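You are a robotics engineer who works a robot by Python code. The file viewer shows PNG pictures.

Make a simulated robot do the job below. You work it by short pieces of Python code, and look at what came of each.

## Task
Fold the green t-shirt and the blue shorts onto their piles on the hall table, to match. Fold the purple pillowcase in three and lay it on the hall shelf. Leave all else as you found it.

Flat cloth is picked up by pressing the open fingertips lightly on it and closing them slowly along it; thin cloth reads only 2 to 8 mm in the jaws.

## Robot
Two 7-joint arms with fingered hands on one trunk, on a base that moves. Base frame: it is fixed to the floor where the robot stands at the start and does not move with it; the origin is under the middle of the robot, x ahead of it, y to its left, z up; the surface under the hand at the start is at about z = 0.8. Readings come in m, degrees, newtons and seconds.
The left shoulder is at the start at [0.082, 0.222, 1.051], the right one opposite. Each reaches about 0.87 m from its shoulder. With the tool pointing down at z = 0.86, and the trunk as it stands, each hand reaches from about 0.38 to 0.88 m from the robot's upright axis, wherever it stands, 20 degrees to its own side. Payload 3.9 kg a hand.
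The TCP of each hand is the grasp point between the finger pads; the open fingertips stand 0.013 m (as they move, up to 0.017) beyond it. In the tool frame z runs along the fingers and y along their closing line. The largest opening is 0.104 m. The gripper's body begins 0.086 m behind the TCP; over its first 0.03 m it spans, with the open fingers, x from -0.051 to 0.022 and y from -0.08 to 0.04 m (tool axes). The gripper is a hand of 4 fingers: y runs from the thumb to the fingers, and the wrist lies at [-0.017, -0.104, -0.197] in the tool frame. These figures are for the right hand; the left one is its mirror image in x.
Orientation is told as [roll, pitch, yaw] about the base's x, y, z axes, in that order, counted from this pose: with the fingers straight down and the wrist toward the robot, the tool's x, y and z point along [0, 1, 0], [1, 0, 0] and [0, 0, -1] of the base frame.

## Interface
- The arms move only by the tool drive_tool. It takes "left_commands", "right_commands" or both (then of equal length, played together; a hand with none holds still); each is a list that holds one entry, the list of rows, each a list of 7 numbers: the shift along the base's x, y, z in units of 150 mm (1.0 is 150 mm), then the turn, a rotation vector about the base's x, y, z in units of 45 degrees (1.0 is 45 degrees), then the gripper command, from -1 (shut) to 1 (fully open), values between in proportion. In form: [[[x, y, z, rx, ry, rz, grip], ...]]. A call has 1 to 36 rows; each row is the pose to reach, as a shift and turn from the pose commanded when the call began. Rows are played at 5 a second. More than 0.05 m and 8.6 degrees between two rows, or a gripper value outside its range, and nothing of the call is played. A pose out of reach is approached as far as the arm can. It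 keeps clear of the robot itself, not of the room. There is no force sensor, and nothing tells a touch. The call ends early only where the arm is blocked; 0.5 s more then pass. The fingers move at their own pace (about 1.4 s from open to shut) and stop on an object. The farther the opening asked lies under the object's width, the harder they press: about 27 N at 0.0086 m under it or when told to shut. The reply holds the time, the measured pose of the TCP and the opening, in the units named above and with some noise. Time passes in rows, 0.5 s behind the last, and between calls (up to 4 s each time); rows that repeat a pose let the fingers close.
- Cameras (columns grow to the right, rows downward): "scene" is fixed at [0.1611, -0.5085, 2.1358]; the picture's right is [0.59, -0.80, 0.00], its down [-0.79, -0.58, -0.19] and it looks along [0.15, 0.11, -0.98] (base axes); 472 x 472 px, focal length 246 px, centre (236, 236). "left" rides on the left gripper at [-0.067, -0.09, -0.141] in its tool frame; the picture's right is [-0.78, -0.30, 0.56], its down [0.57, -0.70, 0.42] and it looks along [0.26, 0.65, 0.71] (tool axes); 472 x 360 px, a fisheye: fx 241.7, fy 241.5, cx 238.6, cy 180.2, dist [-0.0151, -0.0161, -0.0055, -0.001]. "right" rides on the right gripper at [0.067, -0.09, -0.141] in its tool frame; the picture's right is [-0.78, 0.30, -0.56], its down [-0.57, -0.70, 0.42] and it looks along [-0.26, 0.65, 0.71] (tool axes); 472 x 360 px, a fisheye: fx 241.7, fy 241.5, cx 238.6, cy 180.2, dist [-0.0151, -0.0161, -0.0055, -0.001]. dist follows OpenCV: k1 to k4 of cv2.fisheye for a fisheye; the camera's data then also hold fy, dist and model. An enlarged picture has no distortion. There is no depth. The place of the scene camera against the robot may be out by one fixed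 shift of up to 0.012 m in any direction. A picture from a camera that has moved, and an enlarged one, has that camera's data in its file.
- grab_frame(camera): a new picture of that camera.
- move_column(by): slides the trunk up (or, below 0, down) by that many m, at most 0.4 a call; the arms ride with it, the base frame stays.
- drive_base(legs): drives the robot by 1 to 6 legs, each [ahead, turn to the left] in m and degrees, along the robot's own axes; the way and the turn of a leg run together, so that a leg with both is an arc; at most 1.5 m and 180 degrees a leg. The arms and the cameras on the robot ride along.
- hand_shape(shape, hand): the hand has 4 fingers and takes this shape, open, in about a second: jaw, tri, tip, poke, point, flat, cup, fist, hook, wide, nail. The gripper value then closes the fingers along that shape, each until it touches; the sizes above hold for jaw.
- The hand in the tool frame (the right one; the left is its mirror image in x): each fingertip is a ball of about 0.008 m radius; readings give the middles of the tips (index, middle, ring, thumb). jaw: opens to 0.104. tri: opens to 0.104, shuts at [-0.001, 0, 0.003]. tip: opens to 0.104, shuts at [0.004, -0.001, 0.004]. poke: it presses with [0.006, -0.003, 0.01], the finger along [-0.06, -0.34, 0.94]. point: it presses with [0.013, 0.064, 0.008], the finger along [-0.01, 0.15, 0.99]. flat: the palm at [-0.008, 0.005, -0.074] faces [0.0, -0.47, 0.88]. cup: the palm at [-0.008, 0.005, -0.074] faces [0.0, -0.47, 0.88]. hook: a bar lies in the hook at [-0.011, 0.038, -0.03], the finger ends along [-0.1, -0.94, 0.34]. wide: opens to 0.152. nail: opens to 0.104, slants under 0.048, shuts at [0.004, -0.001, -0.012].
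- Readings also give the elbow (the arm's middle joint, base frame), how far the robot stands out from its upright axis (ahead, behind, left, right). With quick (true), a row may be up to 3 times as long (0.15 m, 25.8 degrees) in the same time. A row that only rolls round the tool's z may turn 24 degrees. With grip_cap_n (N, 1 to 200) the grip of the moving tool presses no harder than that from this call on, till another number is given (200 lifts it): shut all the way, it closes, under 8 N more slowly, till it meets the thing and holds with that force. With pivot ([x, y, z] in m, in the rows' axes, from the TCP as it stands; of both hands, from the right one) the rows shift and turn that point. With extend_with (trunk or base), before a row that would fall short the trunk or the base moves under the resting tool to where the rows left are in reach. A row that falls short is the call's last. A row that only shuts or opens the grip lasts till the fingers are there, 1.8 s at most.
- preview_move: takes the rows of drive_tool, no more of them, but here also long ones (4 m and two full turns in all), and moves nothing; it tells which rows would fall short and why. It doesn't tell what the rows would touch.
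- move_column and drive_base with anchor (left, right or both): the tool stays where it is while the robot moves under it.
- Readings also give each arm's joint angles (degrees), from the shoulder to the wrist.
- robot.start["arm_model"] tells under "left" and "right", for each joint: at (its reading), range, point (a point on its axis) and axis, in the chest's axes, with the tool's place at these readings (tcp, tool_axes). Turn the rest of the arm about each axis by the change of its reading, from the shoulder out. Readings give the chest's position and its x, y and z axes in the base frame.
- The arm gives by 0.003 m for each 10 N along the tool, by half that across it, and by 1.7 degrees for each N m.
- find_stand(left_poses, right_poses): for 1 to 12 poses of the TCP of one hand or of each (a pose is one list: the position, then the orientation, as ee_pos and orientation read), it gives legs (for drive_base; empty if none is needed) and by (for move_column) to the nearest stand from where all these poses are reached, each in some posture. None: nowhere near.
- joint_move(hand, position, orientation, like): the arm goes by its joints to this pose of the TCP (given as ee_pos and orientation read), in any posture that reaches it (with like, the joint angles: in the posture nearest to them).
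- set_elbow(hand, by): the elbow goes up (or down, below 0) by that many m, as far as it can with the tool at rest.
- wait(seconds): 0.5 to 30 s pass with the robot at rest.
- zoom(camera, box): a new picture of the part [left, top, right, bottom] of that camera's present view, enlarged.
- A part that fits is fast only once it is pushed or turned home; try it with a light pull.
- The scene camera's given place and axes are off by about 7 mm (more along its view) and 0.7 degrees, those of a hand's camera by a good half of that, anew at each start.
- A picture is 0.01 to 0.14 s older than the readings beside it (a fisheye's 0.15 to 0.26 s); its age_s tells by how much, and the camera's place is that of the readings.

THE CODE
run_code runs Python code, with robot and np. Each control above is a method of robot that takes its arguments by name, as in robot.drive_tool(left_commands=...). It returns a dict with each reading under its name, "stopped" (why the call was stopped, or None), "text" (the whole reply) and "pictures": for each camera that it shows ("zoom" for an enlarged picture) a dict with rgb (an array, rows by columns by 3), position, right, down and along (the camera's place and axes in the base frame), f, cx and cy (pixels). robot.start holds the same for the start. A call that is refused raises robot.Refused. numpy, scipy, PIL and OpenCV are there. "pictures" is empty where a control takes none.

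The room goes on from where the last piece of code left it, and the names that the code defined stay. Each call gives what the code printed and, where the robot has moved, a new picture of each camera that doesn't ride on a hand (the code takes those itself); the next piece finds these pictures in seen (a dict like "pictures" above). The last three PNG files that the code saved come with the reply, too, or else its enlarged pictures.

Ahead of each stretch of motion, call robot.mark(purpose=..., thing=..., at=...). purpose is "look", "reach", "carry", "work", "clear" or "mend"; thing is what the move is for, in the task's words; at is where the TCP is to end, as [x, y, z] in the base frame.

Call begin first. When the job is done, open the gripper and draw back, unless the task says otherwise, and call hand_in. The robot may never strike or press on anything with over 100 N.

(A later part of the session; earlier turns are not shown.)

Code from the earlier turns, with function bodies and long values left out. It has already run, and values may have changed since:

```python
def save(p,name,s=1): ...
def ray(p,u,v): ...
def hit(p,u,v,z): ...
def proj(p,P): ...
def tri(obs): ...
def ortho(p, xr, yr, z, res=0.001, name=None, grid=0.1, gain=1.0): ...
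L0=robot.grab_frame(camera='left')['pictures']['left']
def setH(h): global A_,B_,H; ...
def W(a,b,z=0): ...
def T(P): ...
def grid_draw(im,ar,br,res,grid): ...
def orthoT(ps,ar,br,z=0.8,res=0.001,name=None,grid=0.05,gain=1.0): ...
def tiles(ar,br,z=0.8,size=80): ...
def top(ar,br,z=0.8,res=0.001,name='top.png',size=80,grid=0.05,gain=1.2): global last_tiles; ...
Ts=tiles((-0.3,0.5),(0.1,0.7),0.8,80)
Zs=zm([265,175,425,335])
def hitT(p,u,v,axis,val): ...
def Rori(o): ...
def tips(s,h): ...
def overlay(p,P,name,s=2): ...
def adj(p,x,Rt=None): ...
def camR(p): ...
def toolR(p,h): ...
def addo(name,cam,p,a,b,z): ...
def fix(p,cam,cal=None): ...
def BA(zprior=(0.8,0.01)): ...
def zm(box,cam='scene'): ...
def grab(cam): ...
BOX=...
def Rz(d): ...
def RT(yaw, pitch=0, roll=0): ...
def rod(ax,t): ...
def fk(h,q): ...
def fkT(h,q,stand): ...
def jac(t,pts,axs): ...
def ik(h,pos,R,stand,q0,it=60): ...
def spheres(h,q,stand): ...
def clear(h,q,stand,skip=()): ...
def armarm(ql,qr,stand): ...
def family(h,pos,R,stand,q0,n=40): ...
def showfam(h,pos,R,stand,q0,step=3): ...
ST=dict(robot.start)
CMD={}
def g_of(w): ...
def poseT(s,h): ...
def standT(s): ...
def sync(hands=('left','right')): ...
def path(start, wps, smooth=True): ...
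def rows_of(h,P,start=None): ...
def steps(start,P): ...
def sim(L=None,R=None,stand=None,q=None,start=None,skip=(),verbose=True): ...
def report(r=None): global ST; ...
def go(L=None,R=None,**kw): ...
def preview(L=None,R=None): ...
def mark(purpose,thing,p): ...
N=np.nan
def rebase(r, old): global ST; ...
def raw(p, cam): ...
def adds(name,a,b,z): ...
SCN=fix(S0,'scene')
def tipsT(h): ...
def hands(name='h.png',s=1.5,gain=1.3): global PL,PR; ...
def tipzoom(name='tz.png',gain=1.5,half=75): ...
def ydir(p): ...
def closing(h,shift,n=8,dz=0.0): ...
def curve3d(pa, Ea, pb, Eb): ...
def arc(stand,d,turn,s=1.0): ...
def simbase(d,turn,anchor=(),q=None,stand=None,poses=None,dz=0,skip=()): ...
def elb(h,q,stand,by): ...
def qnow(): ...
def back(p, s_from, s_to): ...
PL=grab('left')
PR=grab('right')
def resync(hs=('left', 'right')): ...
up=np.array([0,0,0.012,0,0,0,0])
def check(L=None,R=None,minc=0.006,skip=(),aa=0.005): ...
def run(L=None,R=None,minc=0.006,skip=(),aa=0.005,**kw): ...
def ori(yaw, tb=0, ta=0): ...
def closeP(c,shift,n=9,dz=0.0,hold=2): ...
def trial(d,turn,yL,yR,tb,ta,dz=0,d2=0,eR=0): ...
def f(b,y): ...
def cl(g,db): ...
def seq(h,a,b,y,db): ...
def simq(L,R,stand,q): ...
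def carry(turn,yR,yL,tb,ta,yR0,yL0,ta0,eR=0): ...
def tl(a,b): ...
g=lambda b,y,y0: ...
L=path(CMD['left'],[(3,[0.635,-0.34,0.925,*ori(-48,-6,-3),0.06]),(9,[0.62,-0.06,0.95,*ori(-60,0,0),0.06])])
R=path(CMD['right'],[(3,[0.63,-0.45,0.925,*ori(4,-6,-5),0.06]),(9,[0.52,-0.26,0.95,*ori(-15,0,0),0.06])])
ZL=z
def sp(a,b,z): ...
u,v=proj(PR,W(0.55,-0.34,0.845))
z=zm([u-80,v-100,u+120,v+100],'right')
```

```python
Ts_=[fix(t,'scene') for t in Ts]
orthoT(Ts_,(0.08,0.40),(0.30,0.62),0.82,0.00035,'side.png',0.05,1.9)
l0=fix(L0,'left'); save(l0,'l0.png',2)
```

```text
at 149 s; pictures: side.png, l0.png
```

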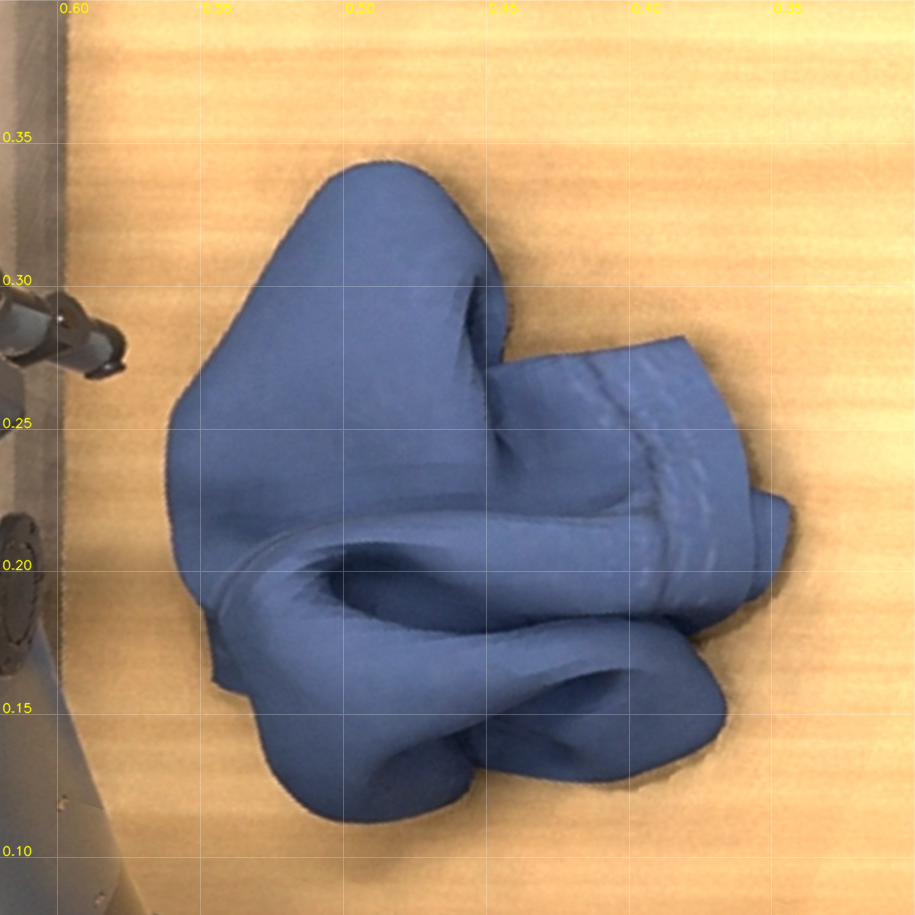

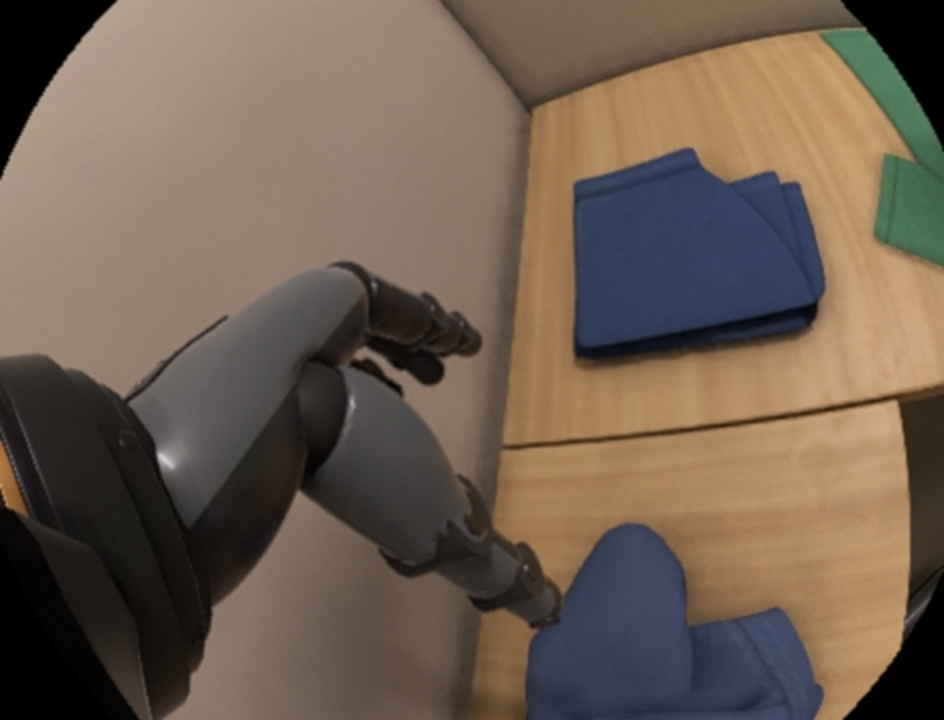

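```python
print(tri([(l0,777/2,607/2),sp(0.282,0.381,0.82)]),T(tri([(l0,777/2,607/2),sp(0.282,0.381,0.82)])[0]))
print(T(tri([(l0,821/2,688/2),sp(0.226,0.345,0.82)])[0]))
print(T(tri([(l0,632/2,523/2),sp(0.344,0.485,0.82)])[0]))
resync()
def trial(dz,turn,back_,eL):
    print('=====',dz,turn,back_,eL)
    sd=standT(ST); q=qnow()
    if eL: q['left']=elb('left',q['left'],sd,eL)
    q,s0=simbase(0,0,('left','right'),q,sd,dz=dz)
    q,s1=simbase(0,turn,(),q,s0); q,s2=simbase(back_,0,(),q,s1)
    c={h:back(CMD[h],s2,s0) for h in CMD}
    L=path(c['left'],[(10,[0.275,0.385,0.87,-67,0,0,0.045]),(3,[N,N,0.82,N,N,N,N])])
    q=sim(L,None,s2,q,c,skip=('heaps',)); c['left']=L[-1]
    L=path(c['left'],[(8,[0.33,0.36,1.10,-60,0,0,0]),(8,[0.55,0.18,1.30,-40,-30,0,0])])
    q=sim(L,None,s2,q,c,skip=('heaps',))
trial(0.15,55,-0.10,-0.1)
trial(0.15,65,-0.10,-0.1)
```

```text
(array([0.43518376, 0.20042435, 0.8079935 ]), [0.0005113121554757071, 0.0005113121554756344]) [0.28142622 0.38775521 0.8079935 ]
[0.22390903 0.34996529 0.81115432]
[0.34342231 0.48738897 0.81589072]
===== 0.15 55 -0.1 -0.1
 base -> [  0.126   0.056 -35.86    1.382] err 0.0002 {'left': (0.123, 'hand-shelf', np.float64(0.07)), 'right': (0.15, 'hand-shelf', np.float64(0.07)), 'aa': (0.126, 'cam-cam')}
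    left [ -5  46 -31 121  22 -54  22] elb [0.43 0.35 1.17] tcp [ 0.62  -0.06   0.951]
    right [  8  16 -43 105   0 -66  29] elb [ 0.07 -0.25  1.1 ] tcp [ 0.521 -0.26   0.949]
 base -> [ 0.126  0.056 19.14   1.382] err 0.0000 {'left': (0.084, 'upper-lwall', np.float64(0.8)), 'right': (0.09, 'hand-shelf', np.float64(0.33)), 'aa': (0.126, 'cam-cam')}
    left [ -5  46 -31 121  22 -54  22] elb [0.06 0.48 1.17] tcp [0.504 0.394 0.951]
    right [  8  16 -43 105   0 -66  29] elb [ 0.35 -0.17  1.1 ] tcp [0.611 0.198 0.949]
 base -> [ 0.032  0.023 19.14   1.382] err 0.0000 {'left': (0.092, 'upper-lwall', np.float64(0.07)), 'right': (0.184, 'upper-handle', np.float64(1.0)), 'aa': (0.126, 'cam-cam')}
    left [ -5  46 -31 121  22 -54  22] elb [-0.04  0.44  1.17] tcp [0.409 0.362 0.951]
    right [  8  16 -43 105   0 -66  29] elb [ 0.25 -0.2   1.1 ] tcp [0.516 0.165 0.949]
  left n 13 step (0.022, 9.2) err 0.0003 clear (0.043, 'upper-lwall', 6) marg (21, 'j4', 3) q [  4  65 -47 104  92 -42 -76] elb [-0.02  0.51  1.24]
  arm-arm (0.132, 'cam-cam', 0)
  left n 16 step (0.059, 6.5) err 0.0002 clear (0.018, 'upper-lwall', 10) marg (7, 'j4', 7) q [ 48  58 -40 128  64 -42  18] elb [0.15 0.52 1.31]
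  arm-arm (0.14, 'fing-wrist', 10)
===== 0.15 65 -0.1 -0.1
 base -> [  0.126   0.056 -35.86    1.382] err 0.0002 {'left': (0.123, 'hand-shelf', np.float64(0.07)), 'right': (0.15, 'hand-shelf', np.float64(0.07)), 'aa': (0.126, 'cam-cam')}
    left [ -5  46 -31 121  22 -54  22] elb [0.43 0.35 1.17] tcp [ 0.62  -0.06   0.951]
    right [  8  16 -43 105   0 -66  29] elb [ 0.07 -0.25  1.1 ] tcp [ 0.521 -0.26   0.949]
 base -> [ 0.126  0.056 29.14   1.382] err 0.0000 {'left': (0.084, 'upper-lwall', np.float64(0.67)), 'right': (0.091, 'hand-shelf', np.float64(0.27)), 'aa': (0.126, 'cam-cam')}
    left [ -5  46 -31 121  22 -54  22] elb [-0.02  0.46  1.17] tcp [0.439 0.455 0.951]
    right [  8  16 -43 105   0 -66  29] elb [ 0.38 -0.13  1.1 ] tcp [0.579 0.28  0.949]
 base -> [3.900e-02 7.000e-03 2.914e+01 1.382e+00] err 0.0000 {'left': (0.107, 'upper-rwall', np.float64(1.0)), 'right': (0.206, 'upper-handle', np.float64(1.0)), 'aa': (0.126, 'cam-cam')}
    left [ -5  46 -31 121  22 -54  22] elb [-0.1   0.41  1.17] tcp [0.352 0.406 0.951]
    right [  8  16 -43 105   0 -66  29] elb [ 0.3  -0.17  1.1 ] tcp [0.491 0.231 0.949]
  left n 13 step (0.021, 10.7) err 0.0003 clear (0.077, 'upper-lwall', 7) marg (23, 'j4', 0) q [ 15  56 -51  97  90 -51 -79] elb [-0.04  0.47  1.21]
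  arm-arm (0.131, 'cam-cam', 0)
  left n 16 step (0.059, 6.5) err 0.0001 clear (0.043, 'upper-lwall', 9) marg (14, 'j4', 7) q [ 54  44 -43 120  68 -45   9] elb [0.14 0.48 1.29]
  arm-arm (0.102, 'fing-cam', 6)
at 149 s; pictures: none, as the robot has not moved
```

```python
trial(0.15,60,-0.10,0)
trial(0.15,60,-0.10,-0.14)
```

```text
===== 0.15 60 -0.1 0
 base -> [  0.126   0.056 -35.86    1.382] err 0.0003 {'left': (0.123, 'hand-shelf', np.float64(0.07)), 'right': (0.15, 'hand-shelf', np.float64(0.07)), 'aa': (0.126, 'cam-cam')}
    left [  5  61 -45 121  21 -45  39] elb [0.49 0.37 1.22] tcp [ 0.62  -0.06   0.951]
    right [  8  16 -43 105   0 -66  29] elb [ 0.07 -0.25  1.1 ] tcp [ 0.521 -0.26   0.949]
 base -> [ 0.126  0.056 24.14   1.382] err 0.0000 {'left': (0.032, 'upper-lwall', np.float64(0.8)), 'right': (0.089, 'hand-shelf', np.float64(0.33)), 'aa': (0.126, 'cam-cam')}
    left [  5  61 -45 121  21 -45  39] elb [0.04 0.53 1.22] tcp [0.473 0.426 0.951]
    right [  8  16 -43 105   0 -66  29] elb [ 0.37 -0.15  1.1 ] tcp [0.596 0.24  0.949]
 base -> [3.500e-02 1.500e-02 2.414e+01 1.382e+00] err 0.0000 {'left': (0.043, 'upper-lwall', np.float64(0.07)), 'right': (0.193, 'upper-handle', np.float64(1.0)), 'aa': (0.126, 'cam-cam')}
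    left [  5  61 -45 121  21 -45  39] elb [-0.05  0.49  1.22] tcp [0.382 0.385 0.951]
    right [  8  16 -43 105   0 -66  29] elb [ 0.27 -0.19  1.1 ] tcp [0.505 0.199 0.949]
  left n 13 step (0.021, 9.9) err 0.0003 clear (0.032, 'upper-lwall', 6) marg (22, 'j4', 1) q [ 27  68 -73 101 105 -34 -80] elb [0.01 0.52 1.27]
  arm-arm (0.131, 'cam-cam', 0)
  left n 16 step (0.059, 6.5) err 0.0001 clear (0.026, 'upper-lwall', 10) marg (9, 'j4', 7) q [ 67  63 -60 125  68 -28  23] elb [0.13 0.52 1.38]
  arm-arm (0.122, 'fing-wrist', 9)
===== 0.15 60 -0.1 -0.14
 base -> [  0.126   0.056 -35.86    1.382] err 0.0002 {'left': (0.123, 'hand-shelf', np.float64(0.07)), 'right': (0.15, 'hand-shelf', np.float64(0.07)), 'aa': (0.126, 'cam-cam')}
    left [ -8  38 -26 120  22 -58  13] elb [0.4  0.34 1.14] tcp [ 0.62  -0.06   0.951]
    right [  8  16 -43 105   0 -66  29] elb [ 0.07 -0.25  1.1 ] tcp [ 0.521 -0.26   0.949]
 base -> [ 0.126  0.056 24.14   1.382] err 0.0000 {'left': (0.118, 'upper-lwall', np.float64(0.73)), 'right': (0.089, 'hand-shelf', np.float64(0.33)), 'aa': (0.126, 'cam-cam')}
    left [ -8  38 -26 120  22 -58  13] elb [0.02 0.43 1.14] tcp [0.473 0.426 0.951]
    right [  8  16 -43 105   0 -66  29] elb [ 0.37 -0.15  1.1 ] tcp [0.596 0.24  0.949]
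 base -> [3.500e-02 1.500e-02 2.414e+01 1.382e+00] err 0.0000 {'left': (0.135, 'upper-lwall', np.float64(0.07)), 'right': (0.193, 'upper-handle', np.float64(1.0)), 'aa': (0.126, 'cam-cam')}
    left [ -8  38 -26 120  22 -58  13] elb [-0.07  0.39  1.14] tcp [0.382 0.385 0.951]
    right [  8  16 -43 105   0 -66  29] elb [ 0.27 -0.19  1.1 ] tcp [0.505 0.199 0.949]
  left n 13 step (0.021, 9.9) err 0.0003 clear (0.084, 'upper-lwall', 7) marg (23, 'j4', 0) q [  3  55 -39 100  85 -54 -78] elb [-0.05  0.47  1.2 ]
  arm-arm (0.131, 'cam-cam', 0)
  left n 16 step (0.059, 6.5) err 0.0002 clear (0.041, 'upper-lwall', 9) marg (10, 'j4', 8) q [ 47  44 -35 124  64 -50  10] elb [0.15 0.48 1.26]
  arm-arm (0.122, 'fing-wrist', 9)
at 149 s; pictures: none, as the robot has not moved
```

```python
mark('reach','blue shorts',[0.27,0.40,0.812])
r=robot.set_elbow(hand='left',by=-0.12); report(r)
r=robot.move_column(by=0.15,anchor='both'); report(r); resync()
q,s1=simbase(0,60); q,s2=simbase(-0.10,0,(),q,s1)
```

```text
t 150.0 stand [  0.126   0.055 -35.852   1.233]
  left [ 0.6208 -0.06    0.9512] [-60.2  -0.1  -0.2] dev [ 0.3 -0.4 -0.1] w 0.0575 q [  1  51 -18 138  37 -74  24] elb [0.47 0.35 1.04] (0.125, 'hand-shelf')
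  right [ 0.5209 -0.2597  0.9494] [-15.2  -0.2   0.3] dev [-0.1 -0.   0. ] w 0.0594 q [ 17  14 -37 121   7 -90  28] elb [ 0.11 -0.27  0.96] (0.153, 'hand-shelf')
t 152.7 stand [  0.126   0.056 -35.852   1.38 ]
  left [ 0.6199 -0.0602  0.9493] [-60.2   0.   -0.1] dev [-0.6 -0.7 -2. ] w 0.0575 q [ -6  44 -30 120  22 -54  19] elb [0.42 0.35 1.16] (0.126, 'hand-shelf')
  right [ 0.5216 -0.2595  0.9479] [-15.2  -0.1   0.3] dev [ 0.6  0.1 -1.5] w 0.0594 q [  8  16 -43 105   0 -66  30] elb [ 0.07 -0.25  1.1 ] (0.154, 'hand-shelf')
 base -> [ 0.126  0.056 24.148  1.38 ] err 0.0000 {'left': (0.093, 'upper-lwall', np.float64(0.73)), 'right': (0.092, 'hand-shelf', np.float64(0.33)), 'aa': (0.126, 'cam-cam')}
    left [ -6  44 -30 120  22 -54  19] elb [0.02 0.46 1.16] tcp [0.473 0.425 0.946]
    right [  8  16 -43 105   0 -66  30] elb [ 0.36 -0.15  1.1 ] tcp [0.597 0.24  0.944]
 base -> [3.5000e-02 1.5000e-02 2.4148e+01 1.3800e+00] err 0.0000 {'left': (0.11, 'upper-lwall', np.float64(0.07)), 'right': (0.193, 'upper-handle', np.float64(1.0)), 'aa': (0.126, 'cam-cam')}
    left [ -6  44 -30 120  22 -54  19] elb [-0.07  0.42  1.16] tcp [0.382 0.384 0.946]
    right [  8  16 -43 105   0 -66  30] elb [ 0.27 -0.19  1.1 ] tcp [0.506 0.199 0.944]
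at 153 s; pictures: scene
```

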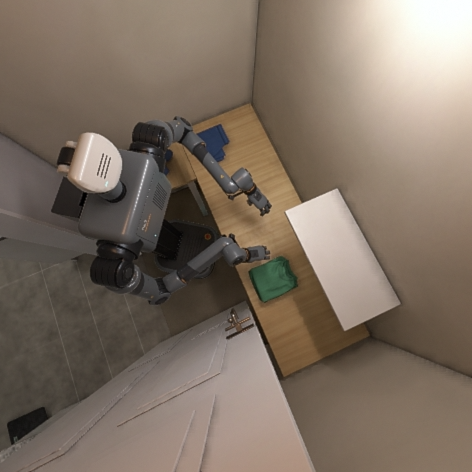

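```python
old=standT(ST); r=robot.drive_base(legs=[[0.0,60],[-0.10,0]]); rebase(r,old); resync()
PLa=grab('left')
L=path(CMD['left'],[(11,[0.268,0.406,0.868,-55,0,0,0.04])])
run(L,None,skip=('heaps',))
hands('h.png',1.5)
a=orthoT(PL,(0.12,0.38),(0.28,0.56),0.808,0.0004,'l_o.png',0.05,2.0)
z=zm([190,150,400,360],'left'); z['rgb']=np.clip(z['rgb']*2.0,0,255); save(z,'zl.png',2)
```

```text
t 157.1 stand [3.8000e-02 1.5000e-02 2.5338e+01 1.3810e+00]
  left [0.3773 0.3908 0.9503] [ 1.   0.  -0.1] dev [-0.2 -0.3  0.4] w 0.0575 q [ -6  44 -30 120  22 -54  19] elb [-0.08  0.42  1.16] (0.133, 'upper-rwall')
  right [0.5051 0.2072 0.9471] [46.  -0.1  0.2] dev [ 0.3 -1.7 -1.4] w 0.0594 q [  8  16 -43 105   0 -66  30] elb [ 0.28 -0.18  1.1 ] (0.197, 'upper-handle')
  left n 11 step (0.019, 7.6) err 0.0001 clear (0.07, 'upper-lwall', 9) marg (23, 'j4', 0) q [  3  68 -42 111  89 -42 -64] elb [-0.08  0.5   1.25]
  arm-arm (0.13, 'cam-cam', 0)
t 159.5 stand [3.7000e-02 1.3000e-02 2.5338e+01 1.3800e+00]
  left [0.2687 0.4058 0.8725] [-55.4  -0.1   0.2] dev [ 0.7 -0.2  4.5] w 0.0403 q [  2  68 -40 111  89 -44 -64] elb [-0.08  0.49  1.25] (0.075, 'upper-lwall')
  right [0.5044 0.2083 0.9513] [46.  -0.1  0.2] dev [-0.7  1.1  4.2] w 0.0594 q [  8  16 -43 105   0 -66  29] elb [ 0.28 -0.19  1.1 ] (0.195, 'upper-handle')
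at 160 s; pictures: scene, h.png, l_o.png, zl.png
```

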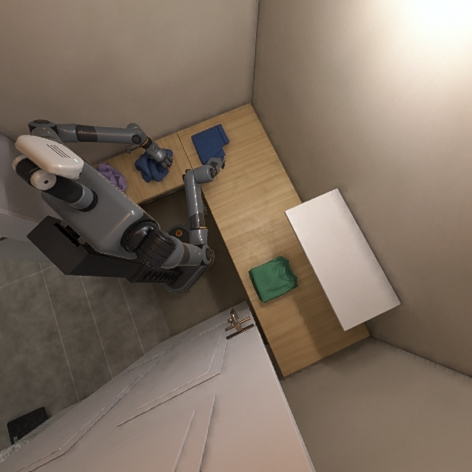

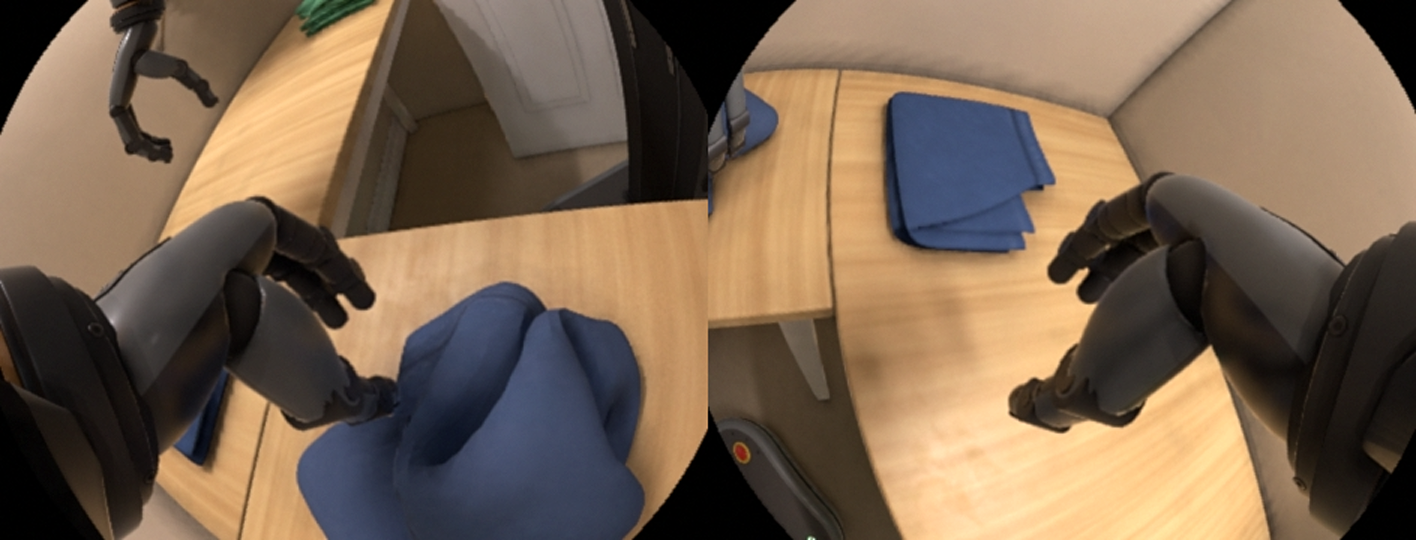

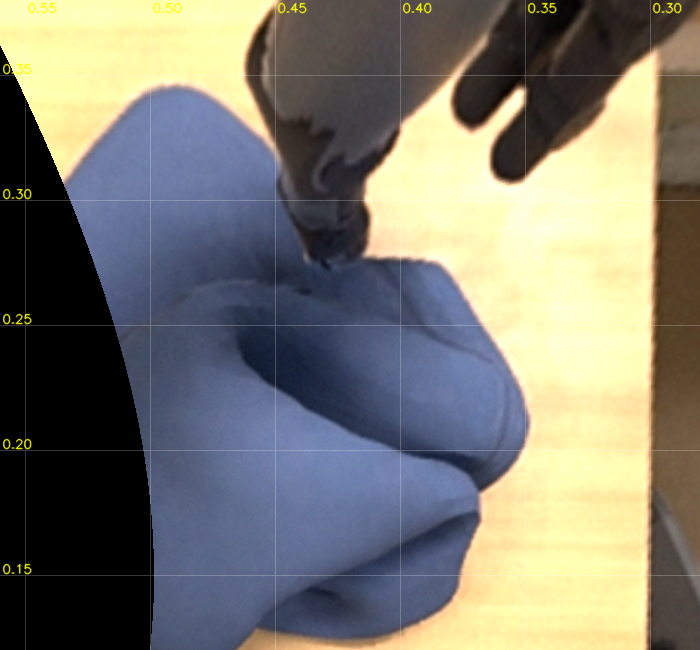

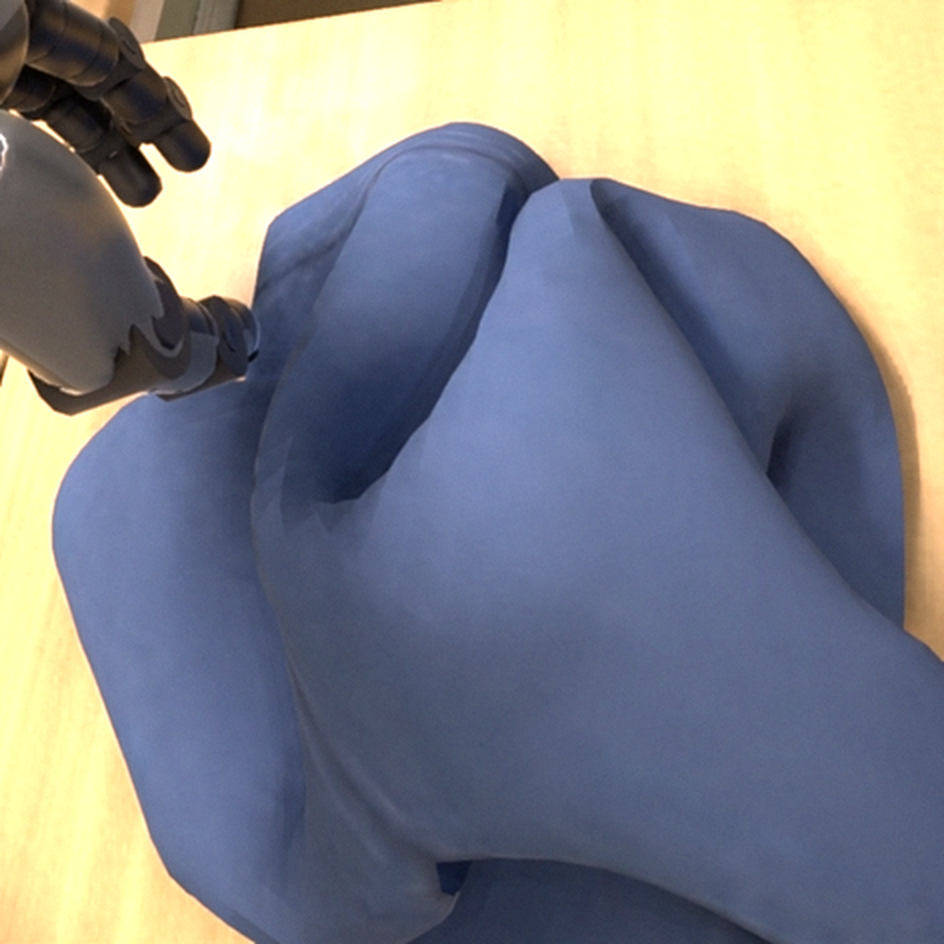

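```python
resync()
gL=np.array([0.262,0.397,0.811,-64,1.5,0,0.04])
L=np.vstack([path(CMD['left'],[(4,gL+up),(3,gL)]),gL,closeP(gL,-0.014,9,0.0)])
run(L,None,skip=('heaps',),grip_cap_n=16)
print(tipsT('left'))
z=zm([170,150,340,320],'left'); z['rgb']=np.clip(z['rgb']*2.0,0,255); save(z,'zl.png',1.6)
```

```text
left n 19 step (0.017, 3.1) err 0.0001 clear (0.071, 'wrist-lwall', 16) marg (34, 'j4', 0) q [  6  60 -45  99  90 -48 -78] elb [-0.06  0.48  1.22]
  arm-arm (0.232, 'hand-cam', 0)
t 163.8 stand [3.7000e-02 1.3000e-02 2.5338e+01 1.3800e+00]
  left [0.2548 0.408  0.8134] [-64.    1.3  -0.2] dev [-1.  -1.6  2.4] w 0.0075 q [  6  60 -45  99  90 -48 -79] elb [-0.05  0.48  1.21] (0.07, 'cam-heaps')
  right [0.503  0.2058 0.9532] [46.  -0.2  0.2] dev [-1.4 -2.5  1.9] w 0.0594 q [  8  16 -43 105   0 -66  29] elb [ 0.28 -0.19  1.1 ] (0.195, 'upper-handle')
[[0.2527 0.3944 0.8091]
 [0.2693 0.4032 0.8093]
 [0.2848 0.4162 0.8121]
 [0.2517 0.4114 0.8132]]
at 164 s; pictures: scene, zl.png
```

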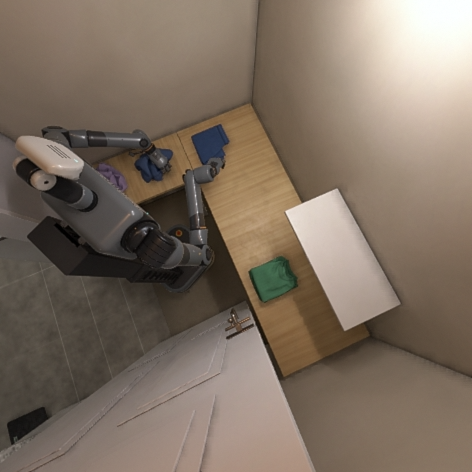

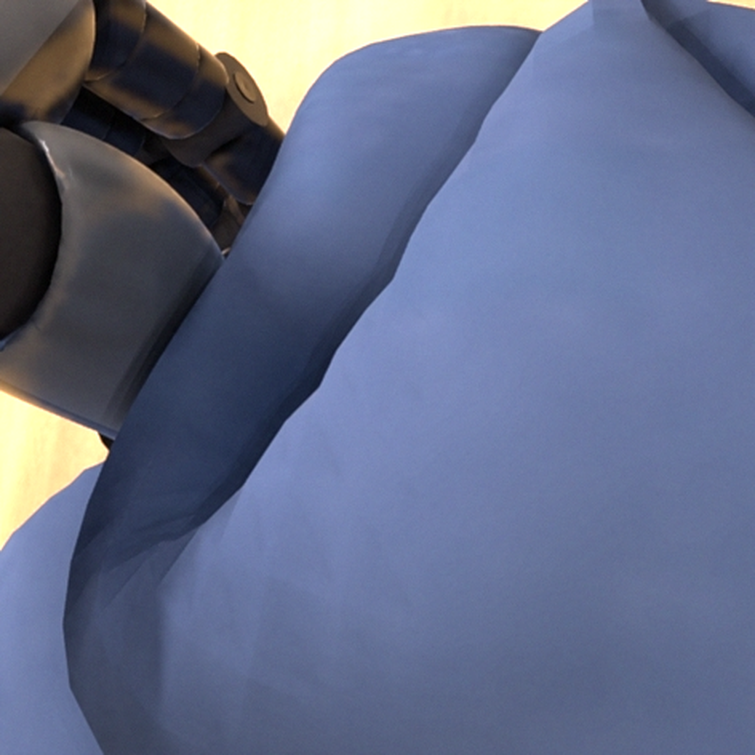

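```python
L=path(CMD['left'],[(6,[0.28,0.41,0.95,-55,-8,0,0]),(8,[0.38,0.36,1.18,-38,-25,0,0]),(9,[0.56,0.19,1.32,-25,-40,0,0])])
R=path(CMD['right'],[(12,[0.52,-0.08,1.0,55,-20,0,0.07]),(11,[0.52,-0.14,1.06,62,-42,0,0.07])])
q=sim(L,R,skip=('heaps',)); preview(L,R)
```

```text
left n 23 step (0.042, 3.2) err 0.0003 clear (0.032, 'upper-lwall', 17) marg (4, 'j4', 16) q [ 45  46 -43 128  32 -42  38] elb [0.13 0.49 1.26]
  right n 23 step (0.034, 2.8) err 0.0003 clear (-0.003, 'upper-door', 15) marg (5, 'j1', 20) q [-61  86   1 122  40  40  12] elb [ 0.23 -0.45  1.39]
  arm-arm (0.252, 'wrist-cam', 0)
every row is in reach
left fingertips at the last pose, as now bent (base frame): [[0.58, -0.122, 1.322], [0.595, -0.111, 1.323], [0.607, -0.095, 1.322], [0.577, -0.106, 1.316]]
right fingertips at the last pose, as now bent (base frame): [[0.404, -0.353, 1.082], [0.416, -0.371, 1.083], [0.425, -0.391, 1.085], [0.361, -0.392, 1.032]]
at 164 s; pictures: scene
```

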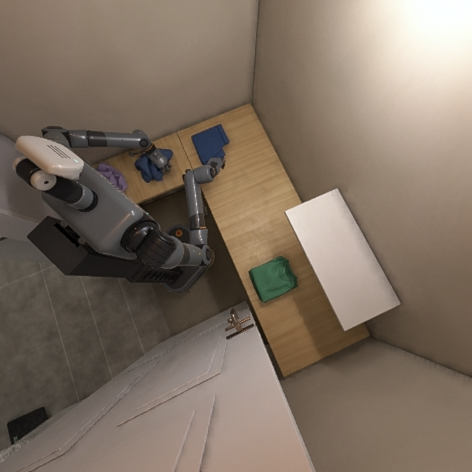

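```python
L=path(CMD['left'],[(6,[0.30,0.385,0.97,-62,0,0,0]),(9,[0.42,0.27,1.24,-55,-15,0,0]),(9,[0.66,0.17,1.34,-25,-40,0,0])])
R=path(CMD['right'],[(12,[0.58,-0.06,0.98,45,-10,0,0.07]),(12,[0.60,-0.10,1.02,52,-25,0,0.07])])
q=sim(L,R,skip=('heaps',))
```

```text
left n 24 step (0.041, 5.9) err 0.0002 clear (0.035, 'upper-lwall', 13) marg (10, 'j4', 11) q [ 57  32 -45 106  37 -41  30] elb [0.21 0.44 1.27]
  right n 24 step (0.033, 1.9) err 0.0002 clear (-0.009, 'upper-bolt', 22) marg (19, 'j4', 9) q [-33  73  -5 124  64  -6  -6] elb [ 0.24 -0.44  1.3 ]
  arm-arm (0.249, 'wrist-cam', 0)
at 164 s; pictures: none, as the robot has not moved
```

```python
R=path(CMD['right'],[(12,[0.62,-0.08,0.91,35,0,0,0.07]),(12,[N]*7)])
mark('carry','blue shorts',L[-1])
run(L,R,skip=('heaps',))
hands('h.png',1.5)
z=zm([150,120,290,260]); z['rgb']=np.clip(z['rgb']*1.5,0,255); save(z,'zs.png',2); ZS=z
```

```text
left n 24 step (0.041, 5.9) err 0.0002 clear (0.035, 'upper-lwall', 13) marg (10, 'j4', 11) q [ 57  32 -45 106  37 -41  30] elb [0.21 0.44 1.27]
  right n 24 step (0.039, 1.4) err 0.0001 clear (0.049, 'upper-handle', 11) marg (31, 'j4', 5) q [-11  43 -16 108  28 -47  16] elb [ 0.25 -0.34  1.16]
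  arm-arm (0.25, 'wrist-cam', 0)
t 169.1 stand [3.9000e-02 1.2000e-02 2.5338e+01 1.3800e+00]
  left [0.6603 0.1685 1.3387] [-25.  -39.9  -0.2] dev [ 0.3 -1.5 -1.3] w 0.0044 q [ 56  30 -43 106  36 -42  29] elb [0.21 0.43 1.26] (0.134, 'upper-lwall')
  right [ 0.6198 -0.0811  0.9097] [34.9 -0.1  0.2] dev [-0.2 -1.1 -0.3] w 0.0692 q [-11  43 -16 108  28 -46  15] elb [ 0.25 -0.34  1.16] (0.049, 'upper-handle')
at 171 s; pictures: scene, h.png, zs.png
```

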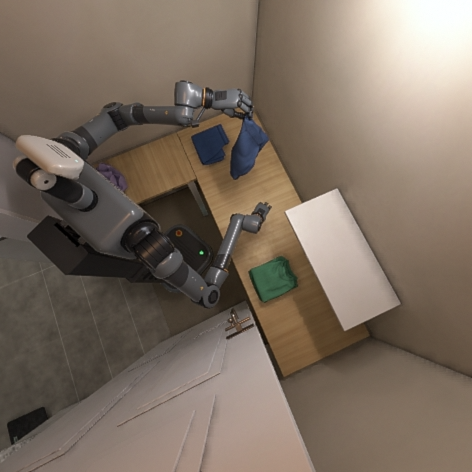

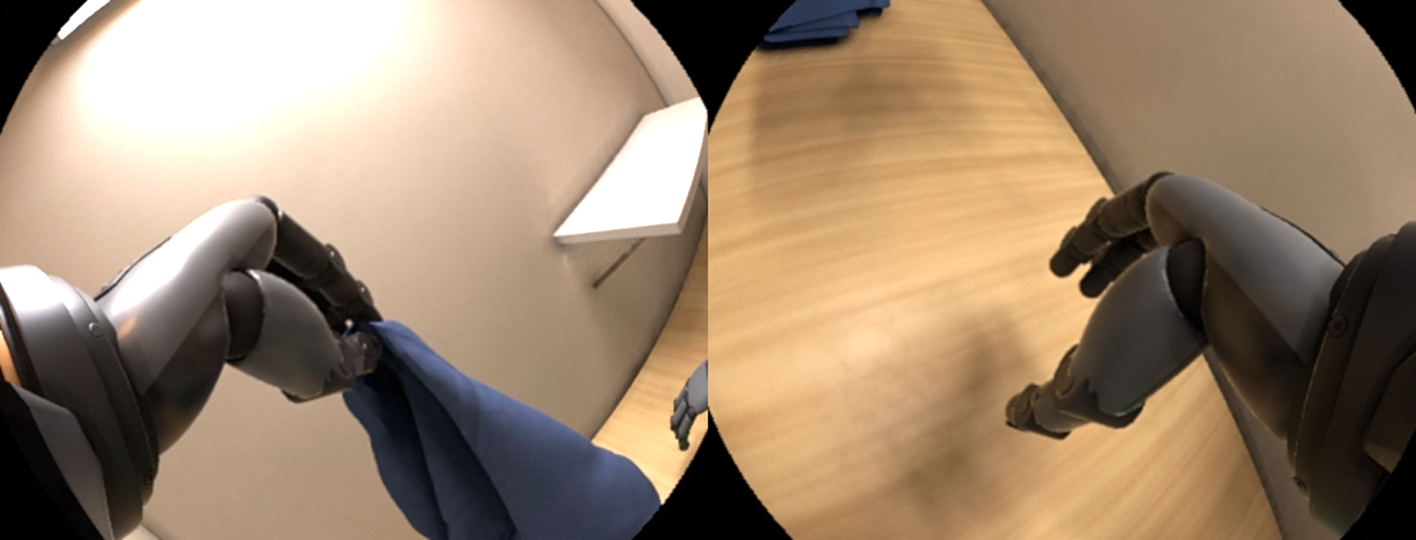

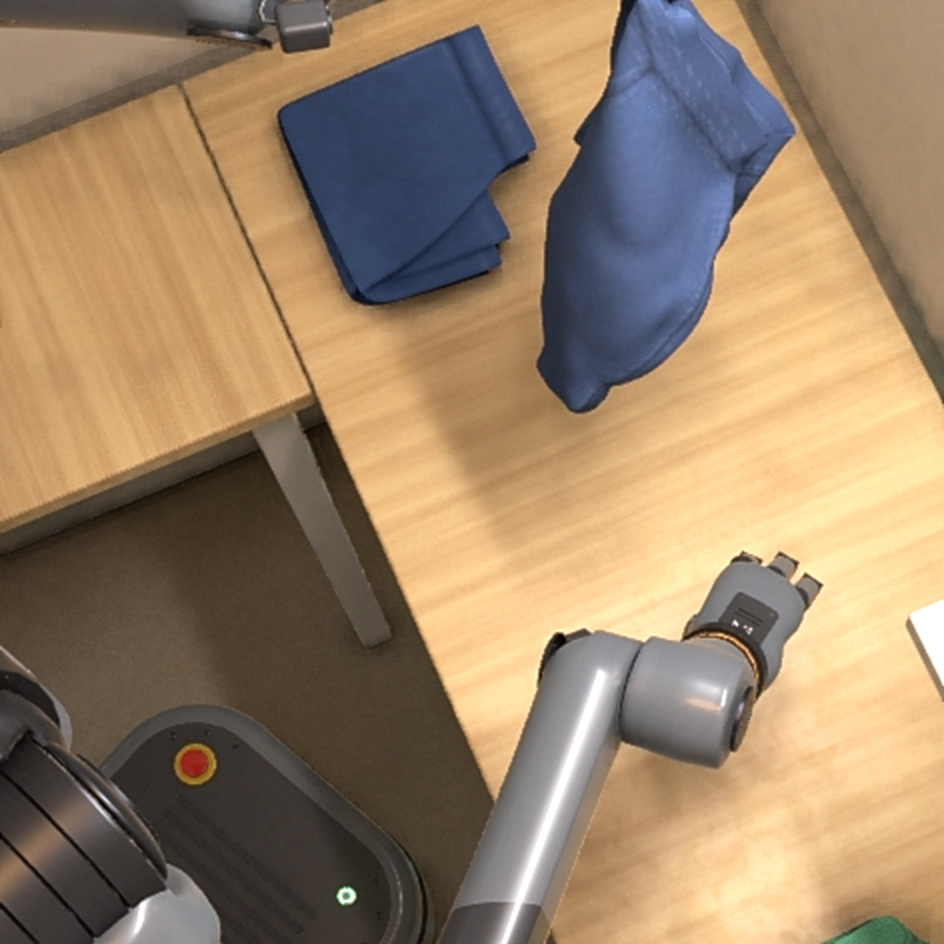

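```python
ZS2=zm([215,105,295,185]); z=dict(ZS2); z['rgb']=np.clip(z['rgb']*1.5,0,255); save(z,'zs.png',2)
A=np.array([0.6603,0.1685,1.335])
for zz in(1.05,1.08,1.11,1.14,1.17):
    P=T(hit(ZS,793/2,128/2,zz)); print(np.round(P,3),round(np.linalg.norm(P-A),3))
print('shelf',T(tri([(PL,556/1.5,234/1.5),(fix(Zs,'scene'),428/2,80/2)])[0]),T(tri([(PL,681/1.5,222/1.5),(fix(Zs,'scene'),118/2,213/2)])[0]),T(tri([(PL,644/1.5,116/1.5),(fix(Zs,'scene'),802/2,760/2)])[0]))
z=zm([220,160,420,360],'left'); z['rgb']=np.clip(z['rgb']*1.7,0,255); save(z,'zl.png',1.6)
```

```text
[0.796 0.211 1.05 ] 0.319
[0.785 0.195 1.08 ] 0.285
[0.774 0.18  1.11 ] 0.252
[0.762 0.164 1.14 ] 0.22
[0.751 0.148 1.17 ] 0.189
shelf [ 0.90708557 -0.17712726  1.18082965] [ 0.67193476 -0.17339115  1.1776511 ] [ 0.90572028 -0.66999843  1.18069098]
at 173 s; pictures: zs.png, zl.png
```

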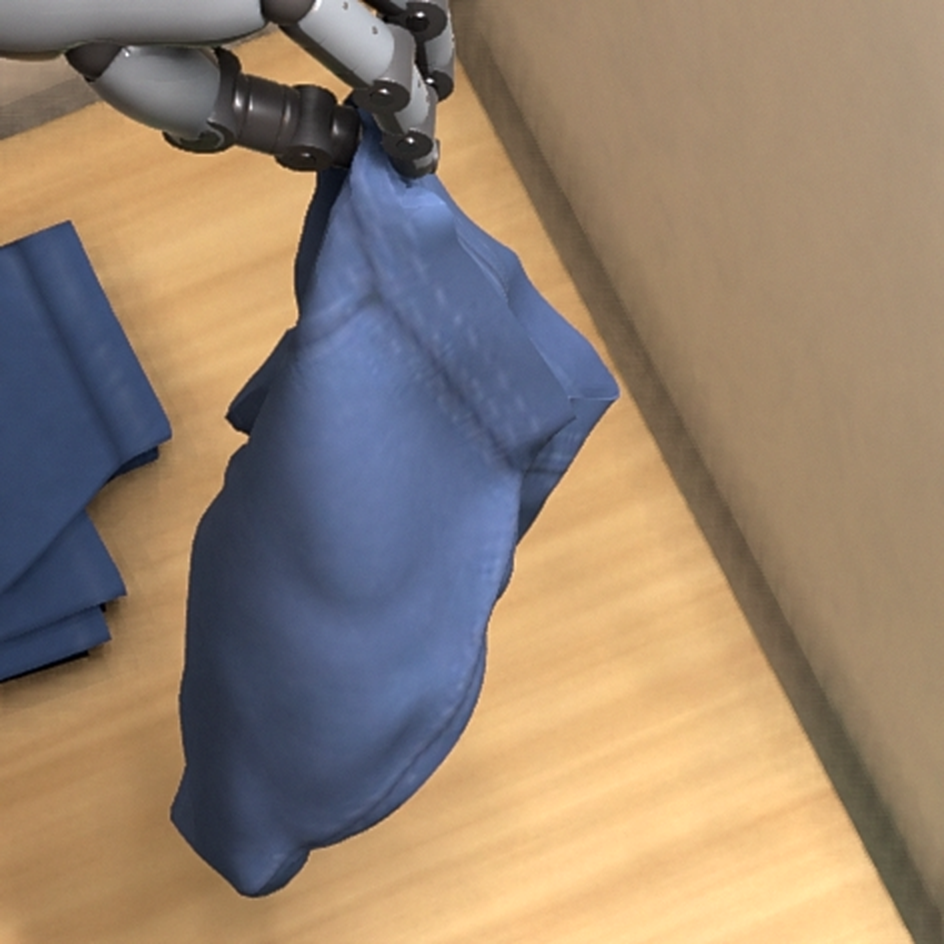

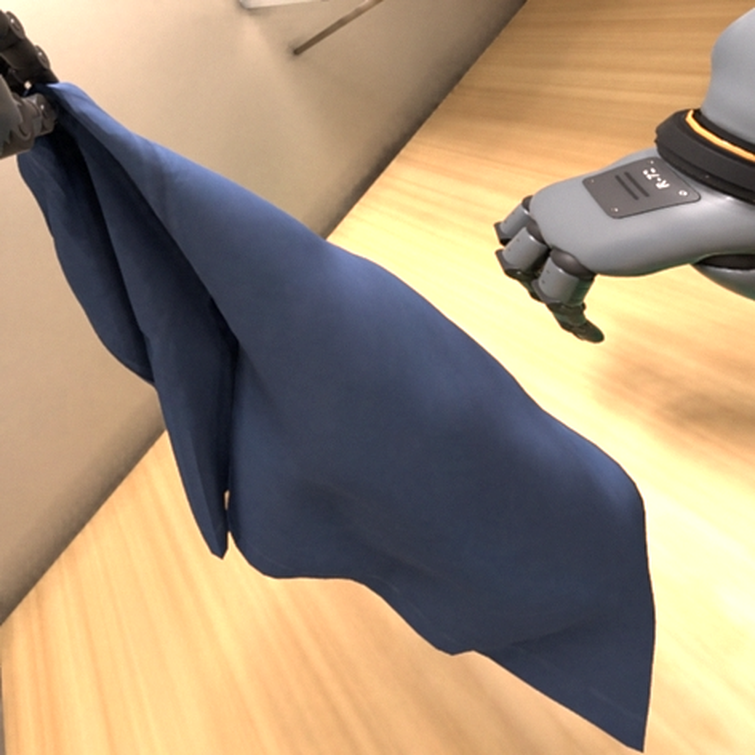

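```python
BOX['shelf']=[0.67,0.92,-0.675,-0.172,1.15,1.183]; BOX['fwall'][0]=0.909
resync()
L=path(CMD['left'],[(13,[0.58,0.21,1.33,-85,-28,0,0]),(3,[N]*7)])
R=path(CMD['right'],[(8,[0.62,-0.04,1.07,32,0,18,0.07]),(8,[0.66,0.025,1.185,30,0,45,0.07])])
q=sim(L,R); preview(L,R)
c={'left':L[-1],'right':R[-1]}
R2=path(c['right'],[(6,[0.635,0.125,1.11,30,0,45,0.07])]); q=sim(None,R2,None,q,c); c['right']=R2[-1]
L3=path(c['left'],[(14,[0.70,0.215,1.20,-25,-25,0,0])]); R3=path(c['right'],[(14,[0.70,-0.035,1.20,20,-25,5,0])]); q=sim(L3,R3,None,q,c)
```

```text
left n 16 step (0.01, 7.0) err 0.0002 clear (0.095, 'upper-lwall', 4) marg (31, 'j6', 12) q [ 73  32 -33  72 123 -84 -55] elb [0.25 0.43 1.35]
  right n 16 step (0.027, 4.5) err 0.0003 clear (0.037, 'upper-handle', 5) marg (20, 'j4', 7) q [ 10  46   6 113  79 -70  30] elb [ 0.36 -0.31  1.19]
  arm-arm (0.225, 'fing-fing', 15)
every row is in reach
left fingertips at the last pose, as now bent (base frame): [[0.595, -0.106, 1.331], [0.614, -0.112, 1.331], [0.633, -0.115, 1.332], [0.609, -0.096, 1.327]]
right fingertips at the last pose, as now bent (base frame): [[0.629, -0.291, 1.191], [0.63, -0.306, 1.175], [0.631, -0.325, 1.162], [0.545, -0.3, 1.183]]
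  right n 6 step (0.031, 0.0) err 0.0002 clear (0.073, 'wrist-shelf', 2) marg (31, 'j4', 0) q [ 12  37 -11 111  63 -59  35] elb [ 0.35 -0.27  1.15]
  arm-arm (0.172, 'fing-cam', 5)
  left n 14 step (0.019, 6.4) err 0.0003 clear (0.107, 'upper-lwall', 8) marg (31, 'j6', 0) q [ 63  33 -59  89  52 -35  21] elb [0.22 0.44 1.29]
  right n 14 step (0.021, 5.3) err 0.0002 clear (0.051, 'upper-handle', 12) marg (15, 'j4', 11) q [ -1  48  -2 129  21 -60  40] elb [ 0.31 -0.34  1.18]
  arm-arm (0.162, 'fing-fing', 7)
at 173 s; pictures: scene
```

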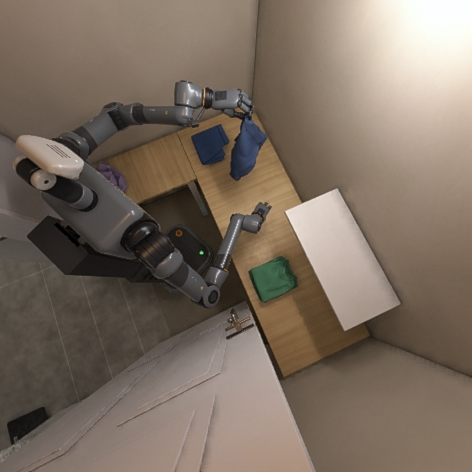

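```python
mark('reach','blue shorts',[0.635,0.125,1.11])
run(L,R)
hands('h.png',1.5)
ZS=zm([195,115,285,205]); z=dict(ZS); z['rgb']=np.clip(z['rgb']*1.5,0,255); save(z,'zs.png',2)
ZR=zm([120,100,340,320],'right'); z=dict(ZR); z['rgb']=np.clip(z['rgb']*1.6,0,255); save(z,'zr.png',2)
```

```text
left n 16 step (0.01, 7.0) err 0.0002 clear (0.095, 'upper-lwall', 4) marg (31, 'j6', 12) q [ 73  32 -33  72 123 -84 -55] elb [0.25 0.43 1.35]
  right n 16 step (0.027, 4.5) err 0.0003 clear (0.037, 'upper-handle', 5) marg (20, 'j4', 7) q [ 10  46   6 113  79 -70  30] elb [ 0.36 -0.31  1.19]
  arm-arm (0.225, 'fing-fing', 15)
t 176.2 stand [3.9000e-02 1.2000e-02 2.5338e+01 1.3800e+00]
  left [0.5792 0.2101 1.3301] [-85.3 -28.   -0.1] dev [-0.8  0.1  0.1] w 0.0044 q [ 72  31 -32  72 122 -85 -55] elb [0.25 0.43 1.34] (0.136, 'upper-lwall')
  right [0.6601 0.0245 1.1861] [30.  -0.1 45. ] dev [ 0.1 -0.5  1.1] w 0.069 q [ 10  46   6 112  79 -69  30] elb [ 0.35 -0.32  1.19] (0.07, 'hand-shelf')
at 179 s; pictures: scene, h.png, zs.png, zr.png
```

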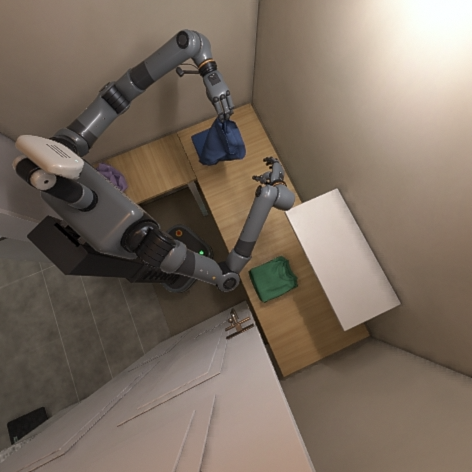

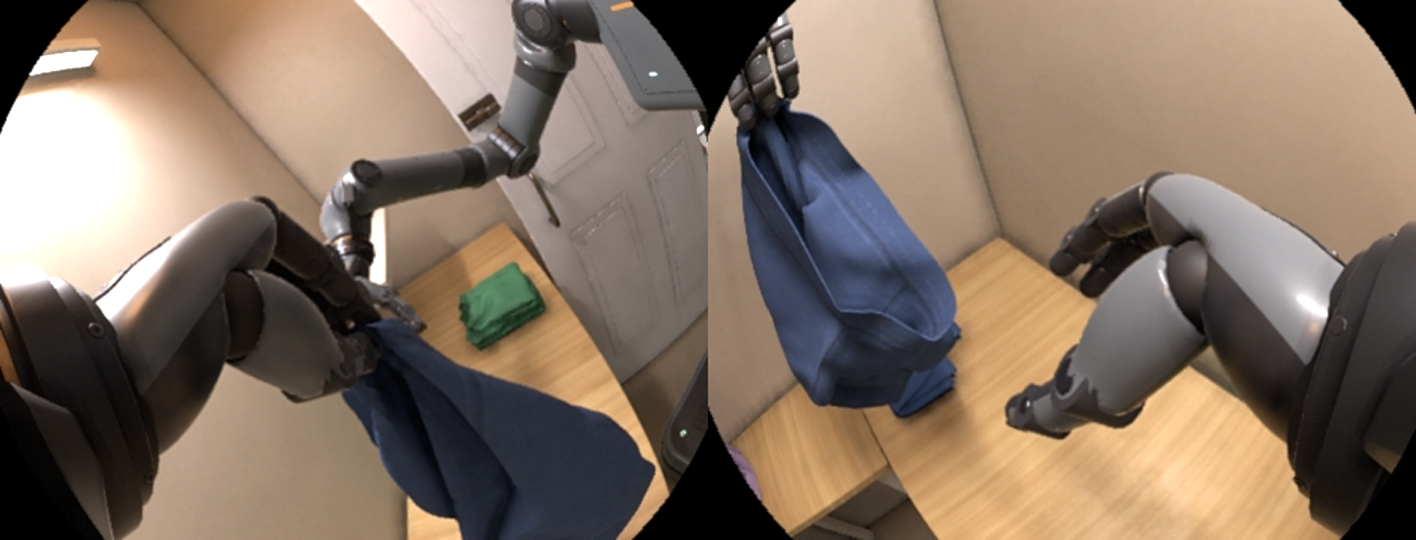

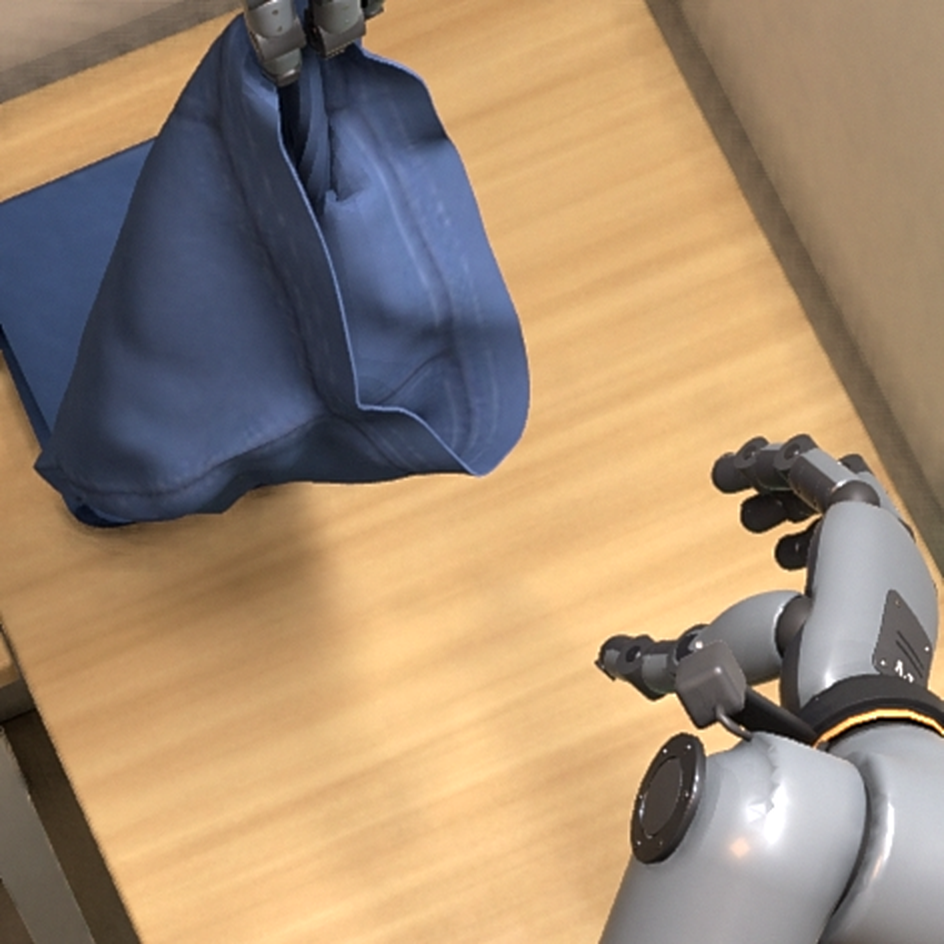

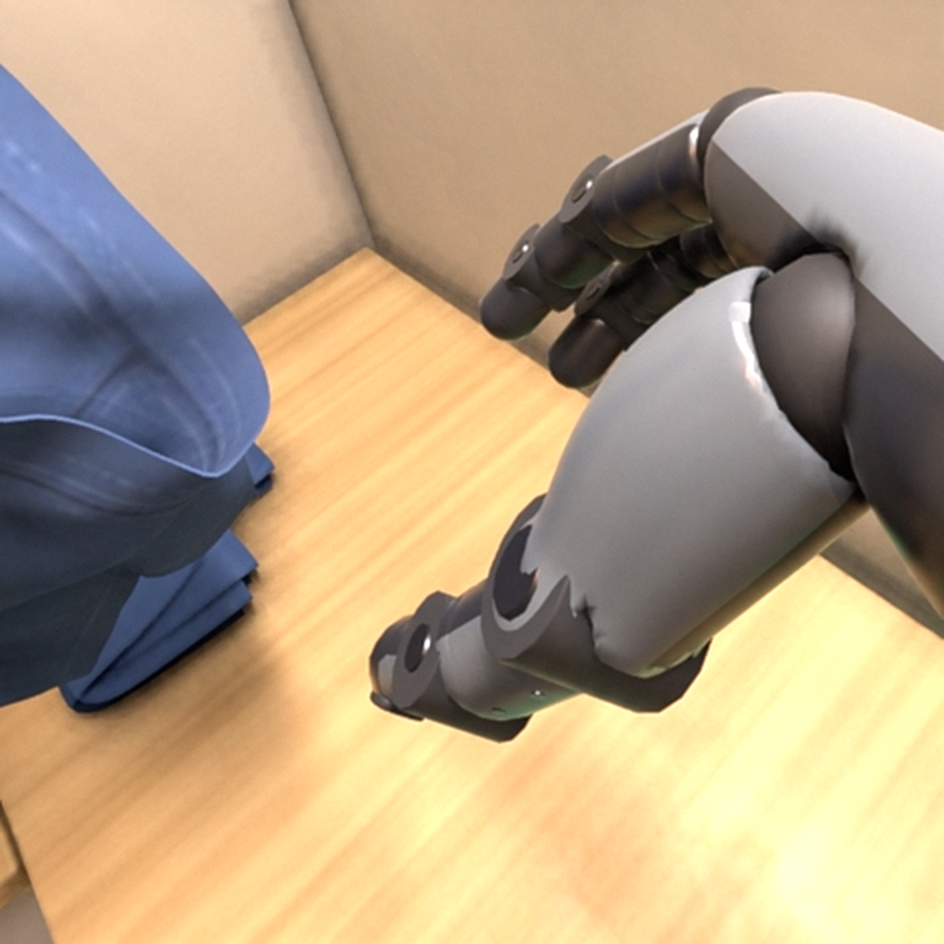

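```python
ZR=zm([0,55,215,270],'right'); z=dict(ZR); z['rgb']=np.clip(z['rgb']*1.7,0,255); save(z,'zr.png',2)
ZS3=zm([205,110,265,170]); z=dict(ZS3); z['rgb']=np.clip(z['rgb']*1.8,0,255); save(z,'zs.png',2)
```

```text
at 179 s; pictures: zr.png, zs.png
```

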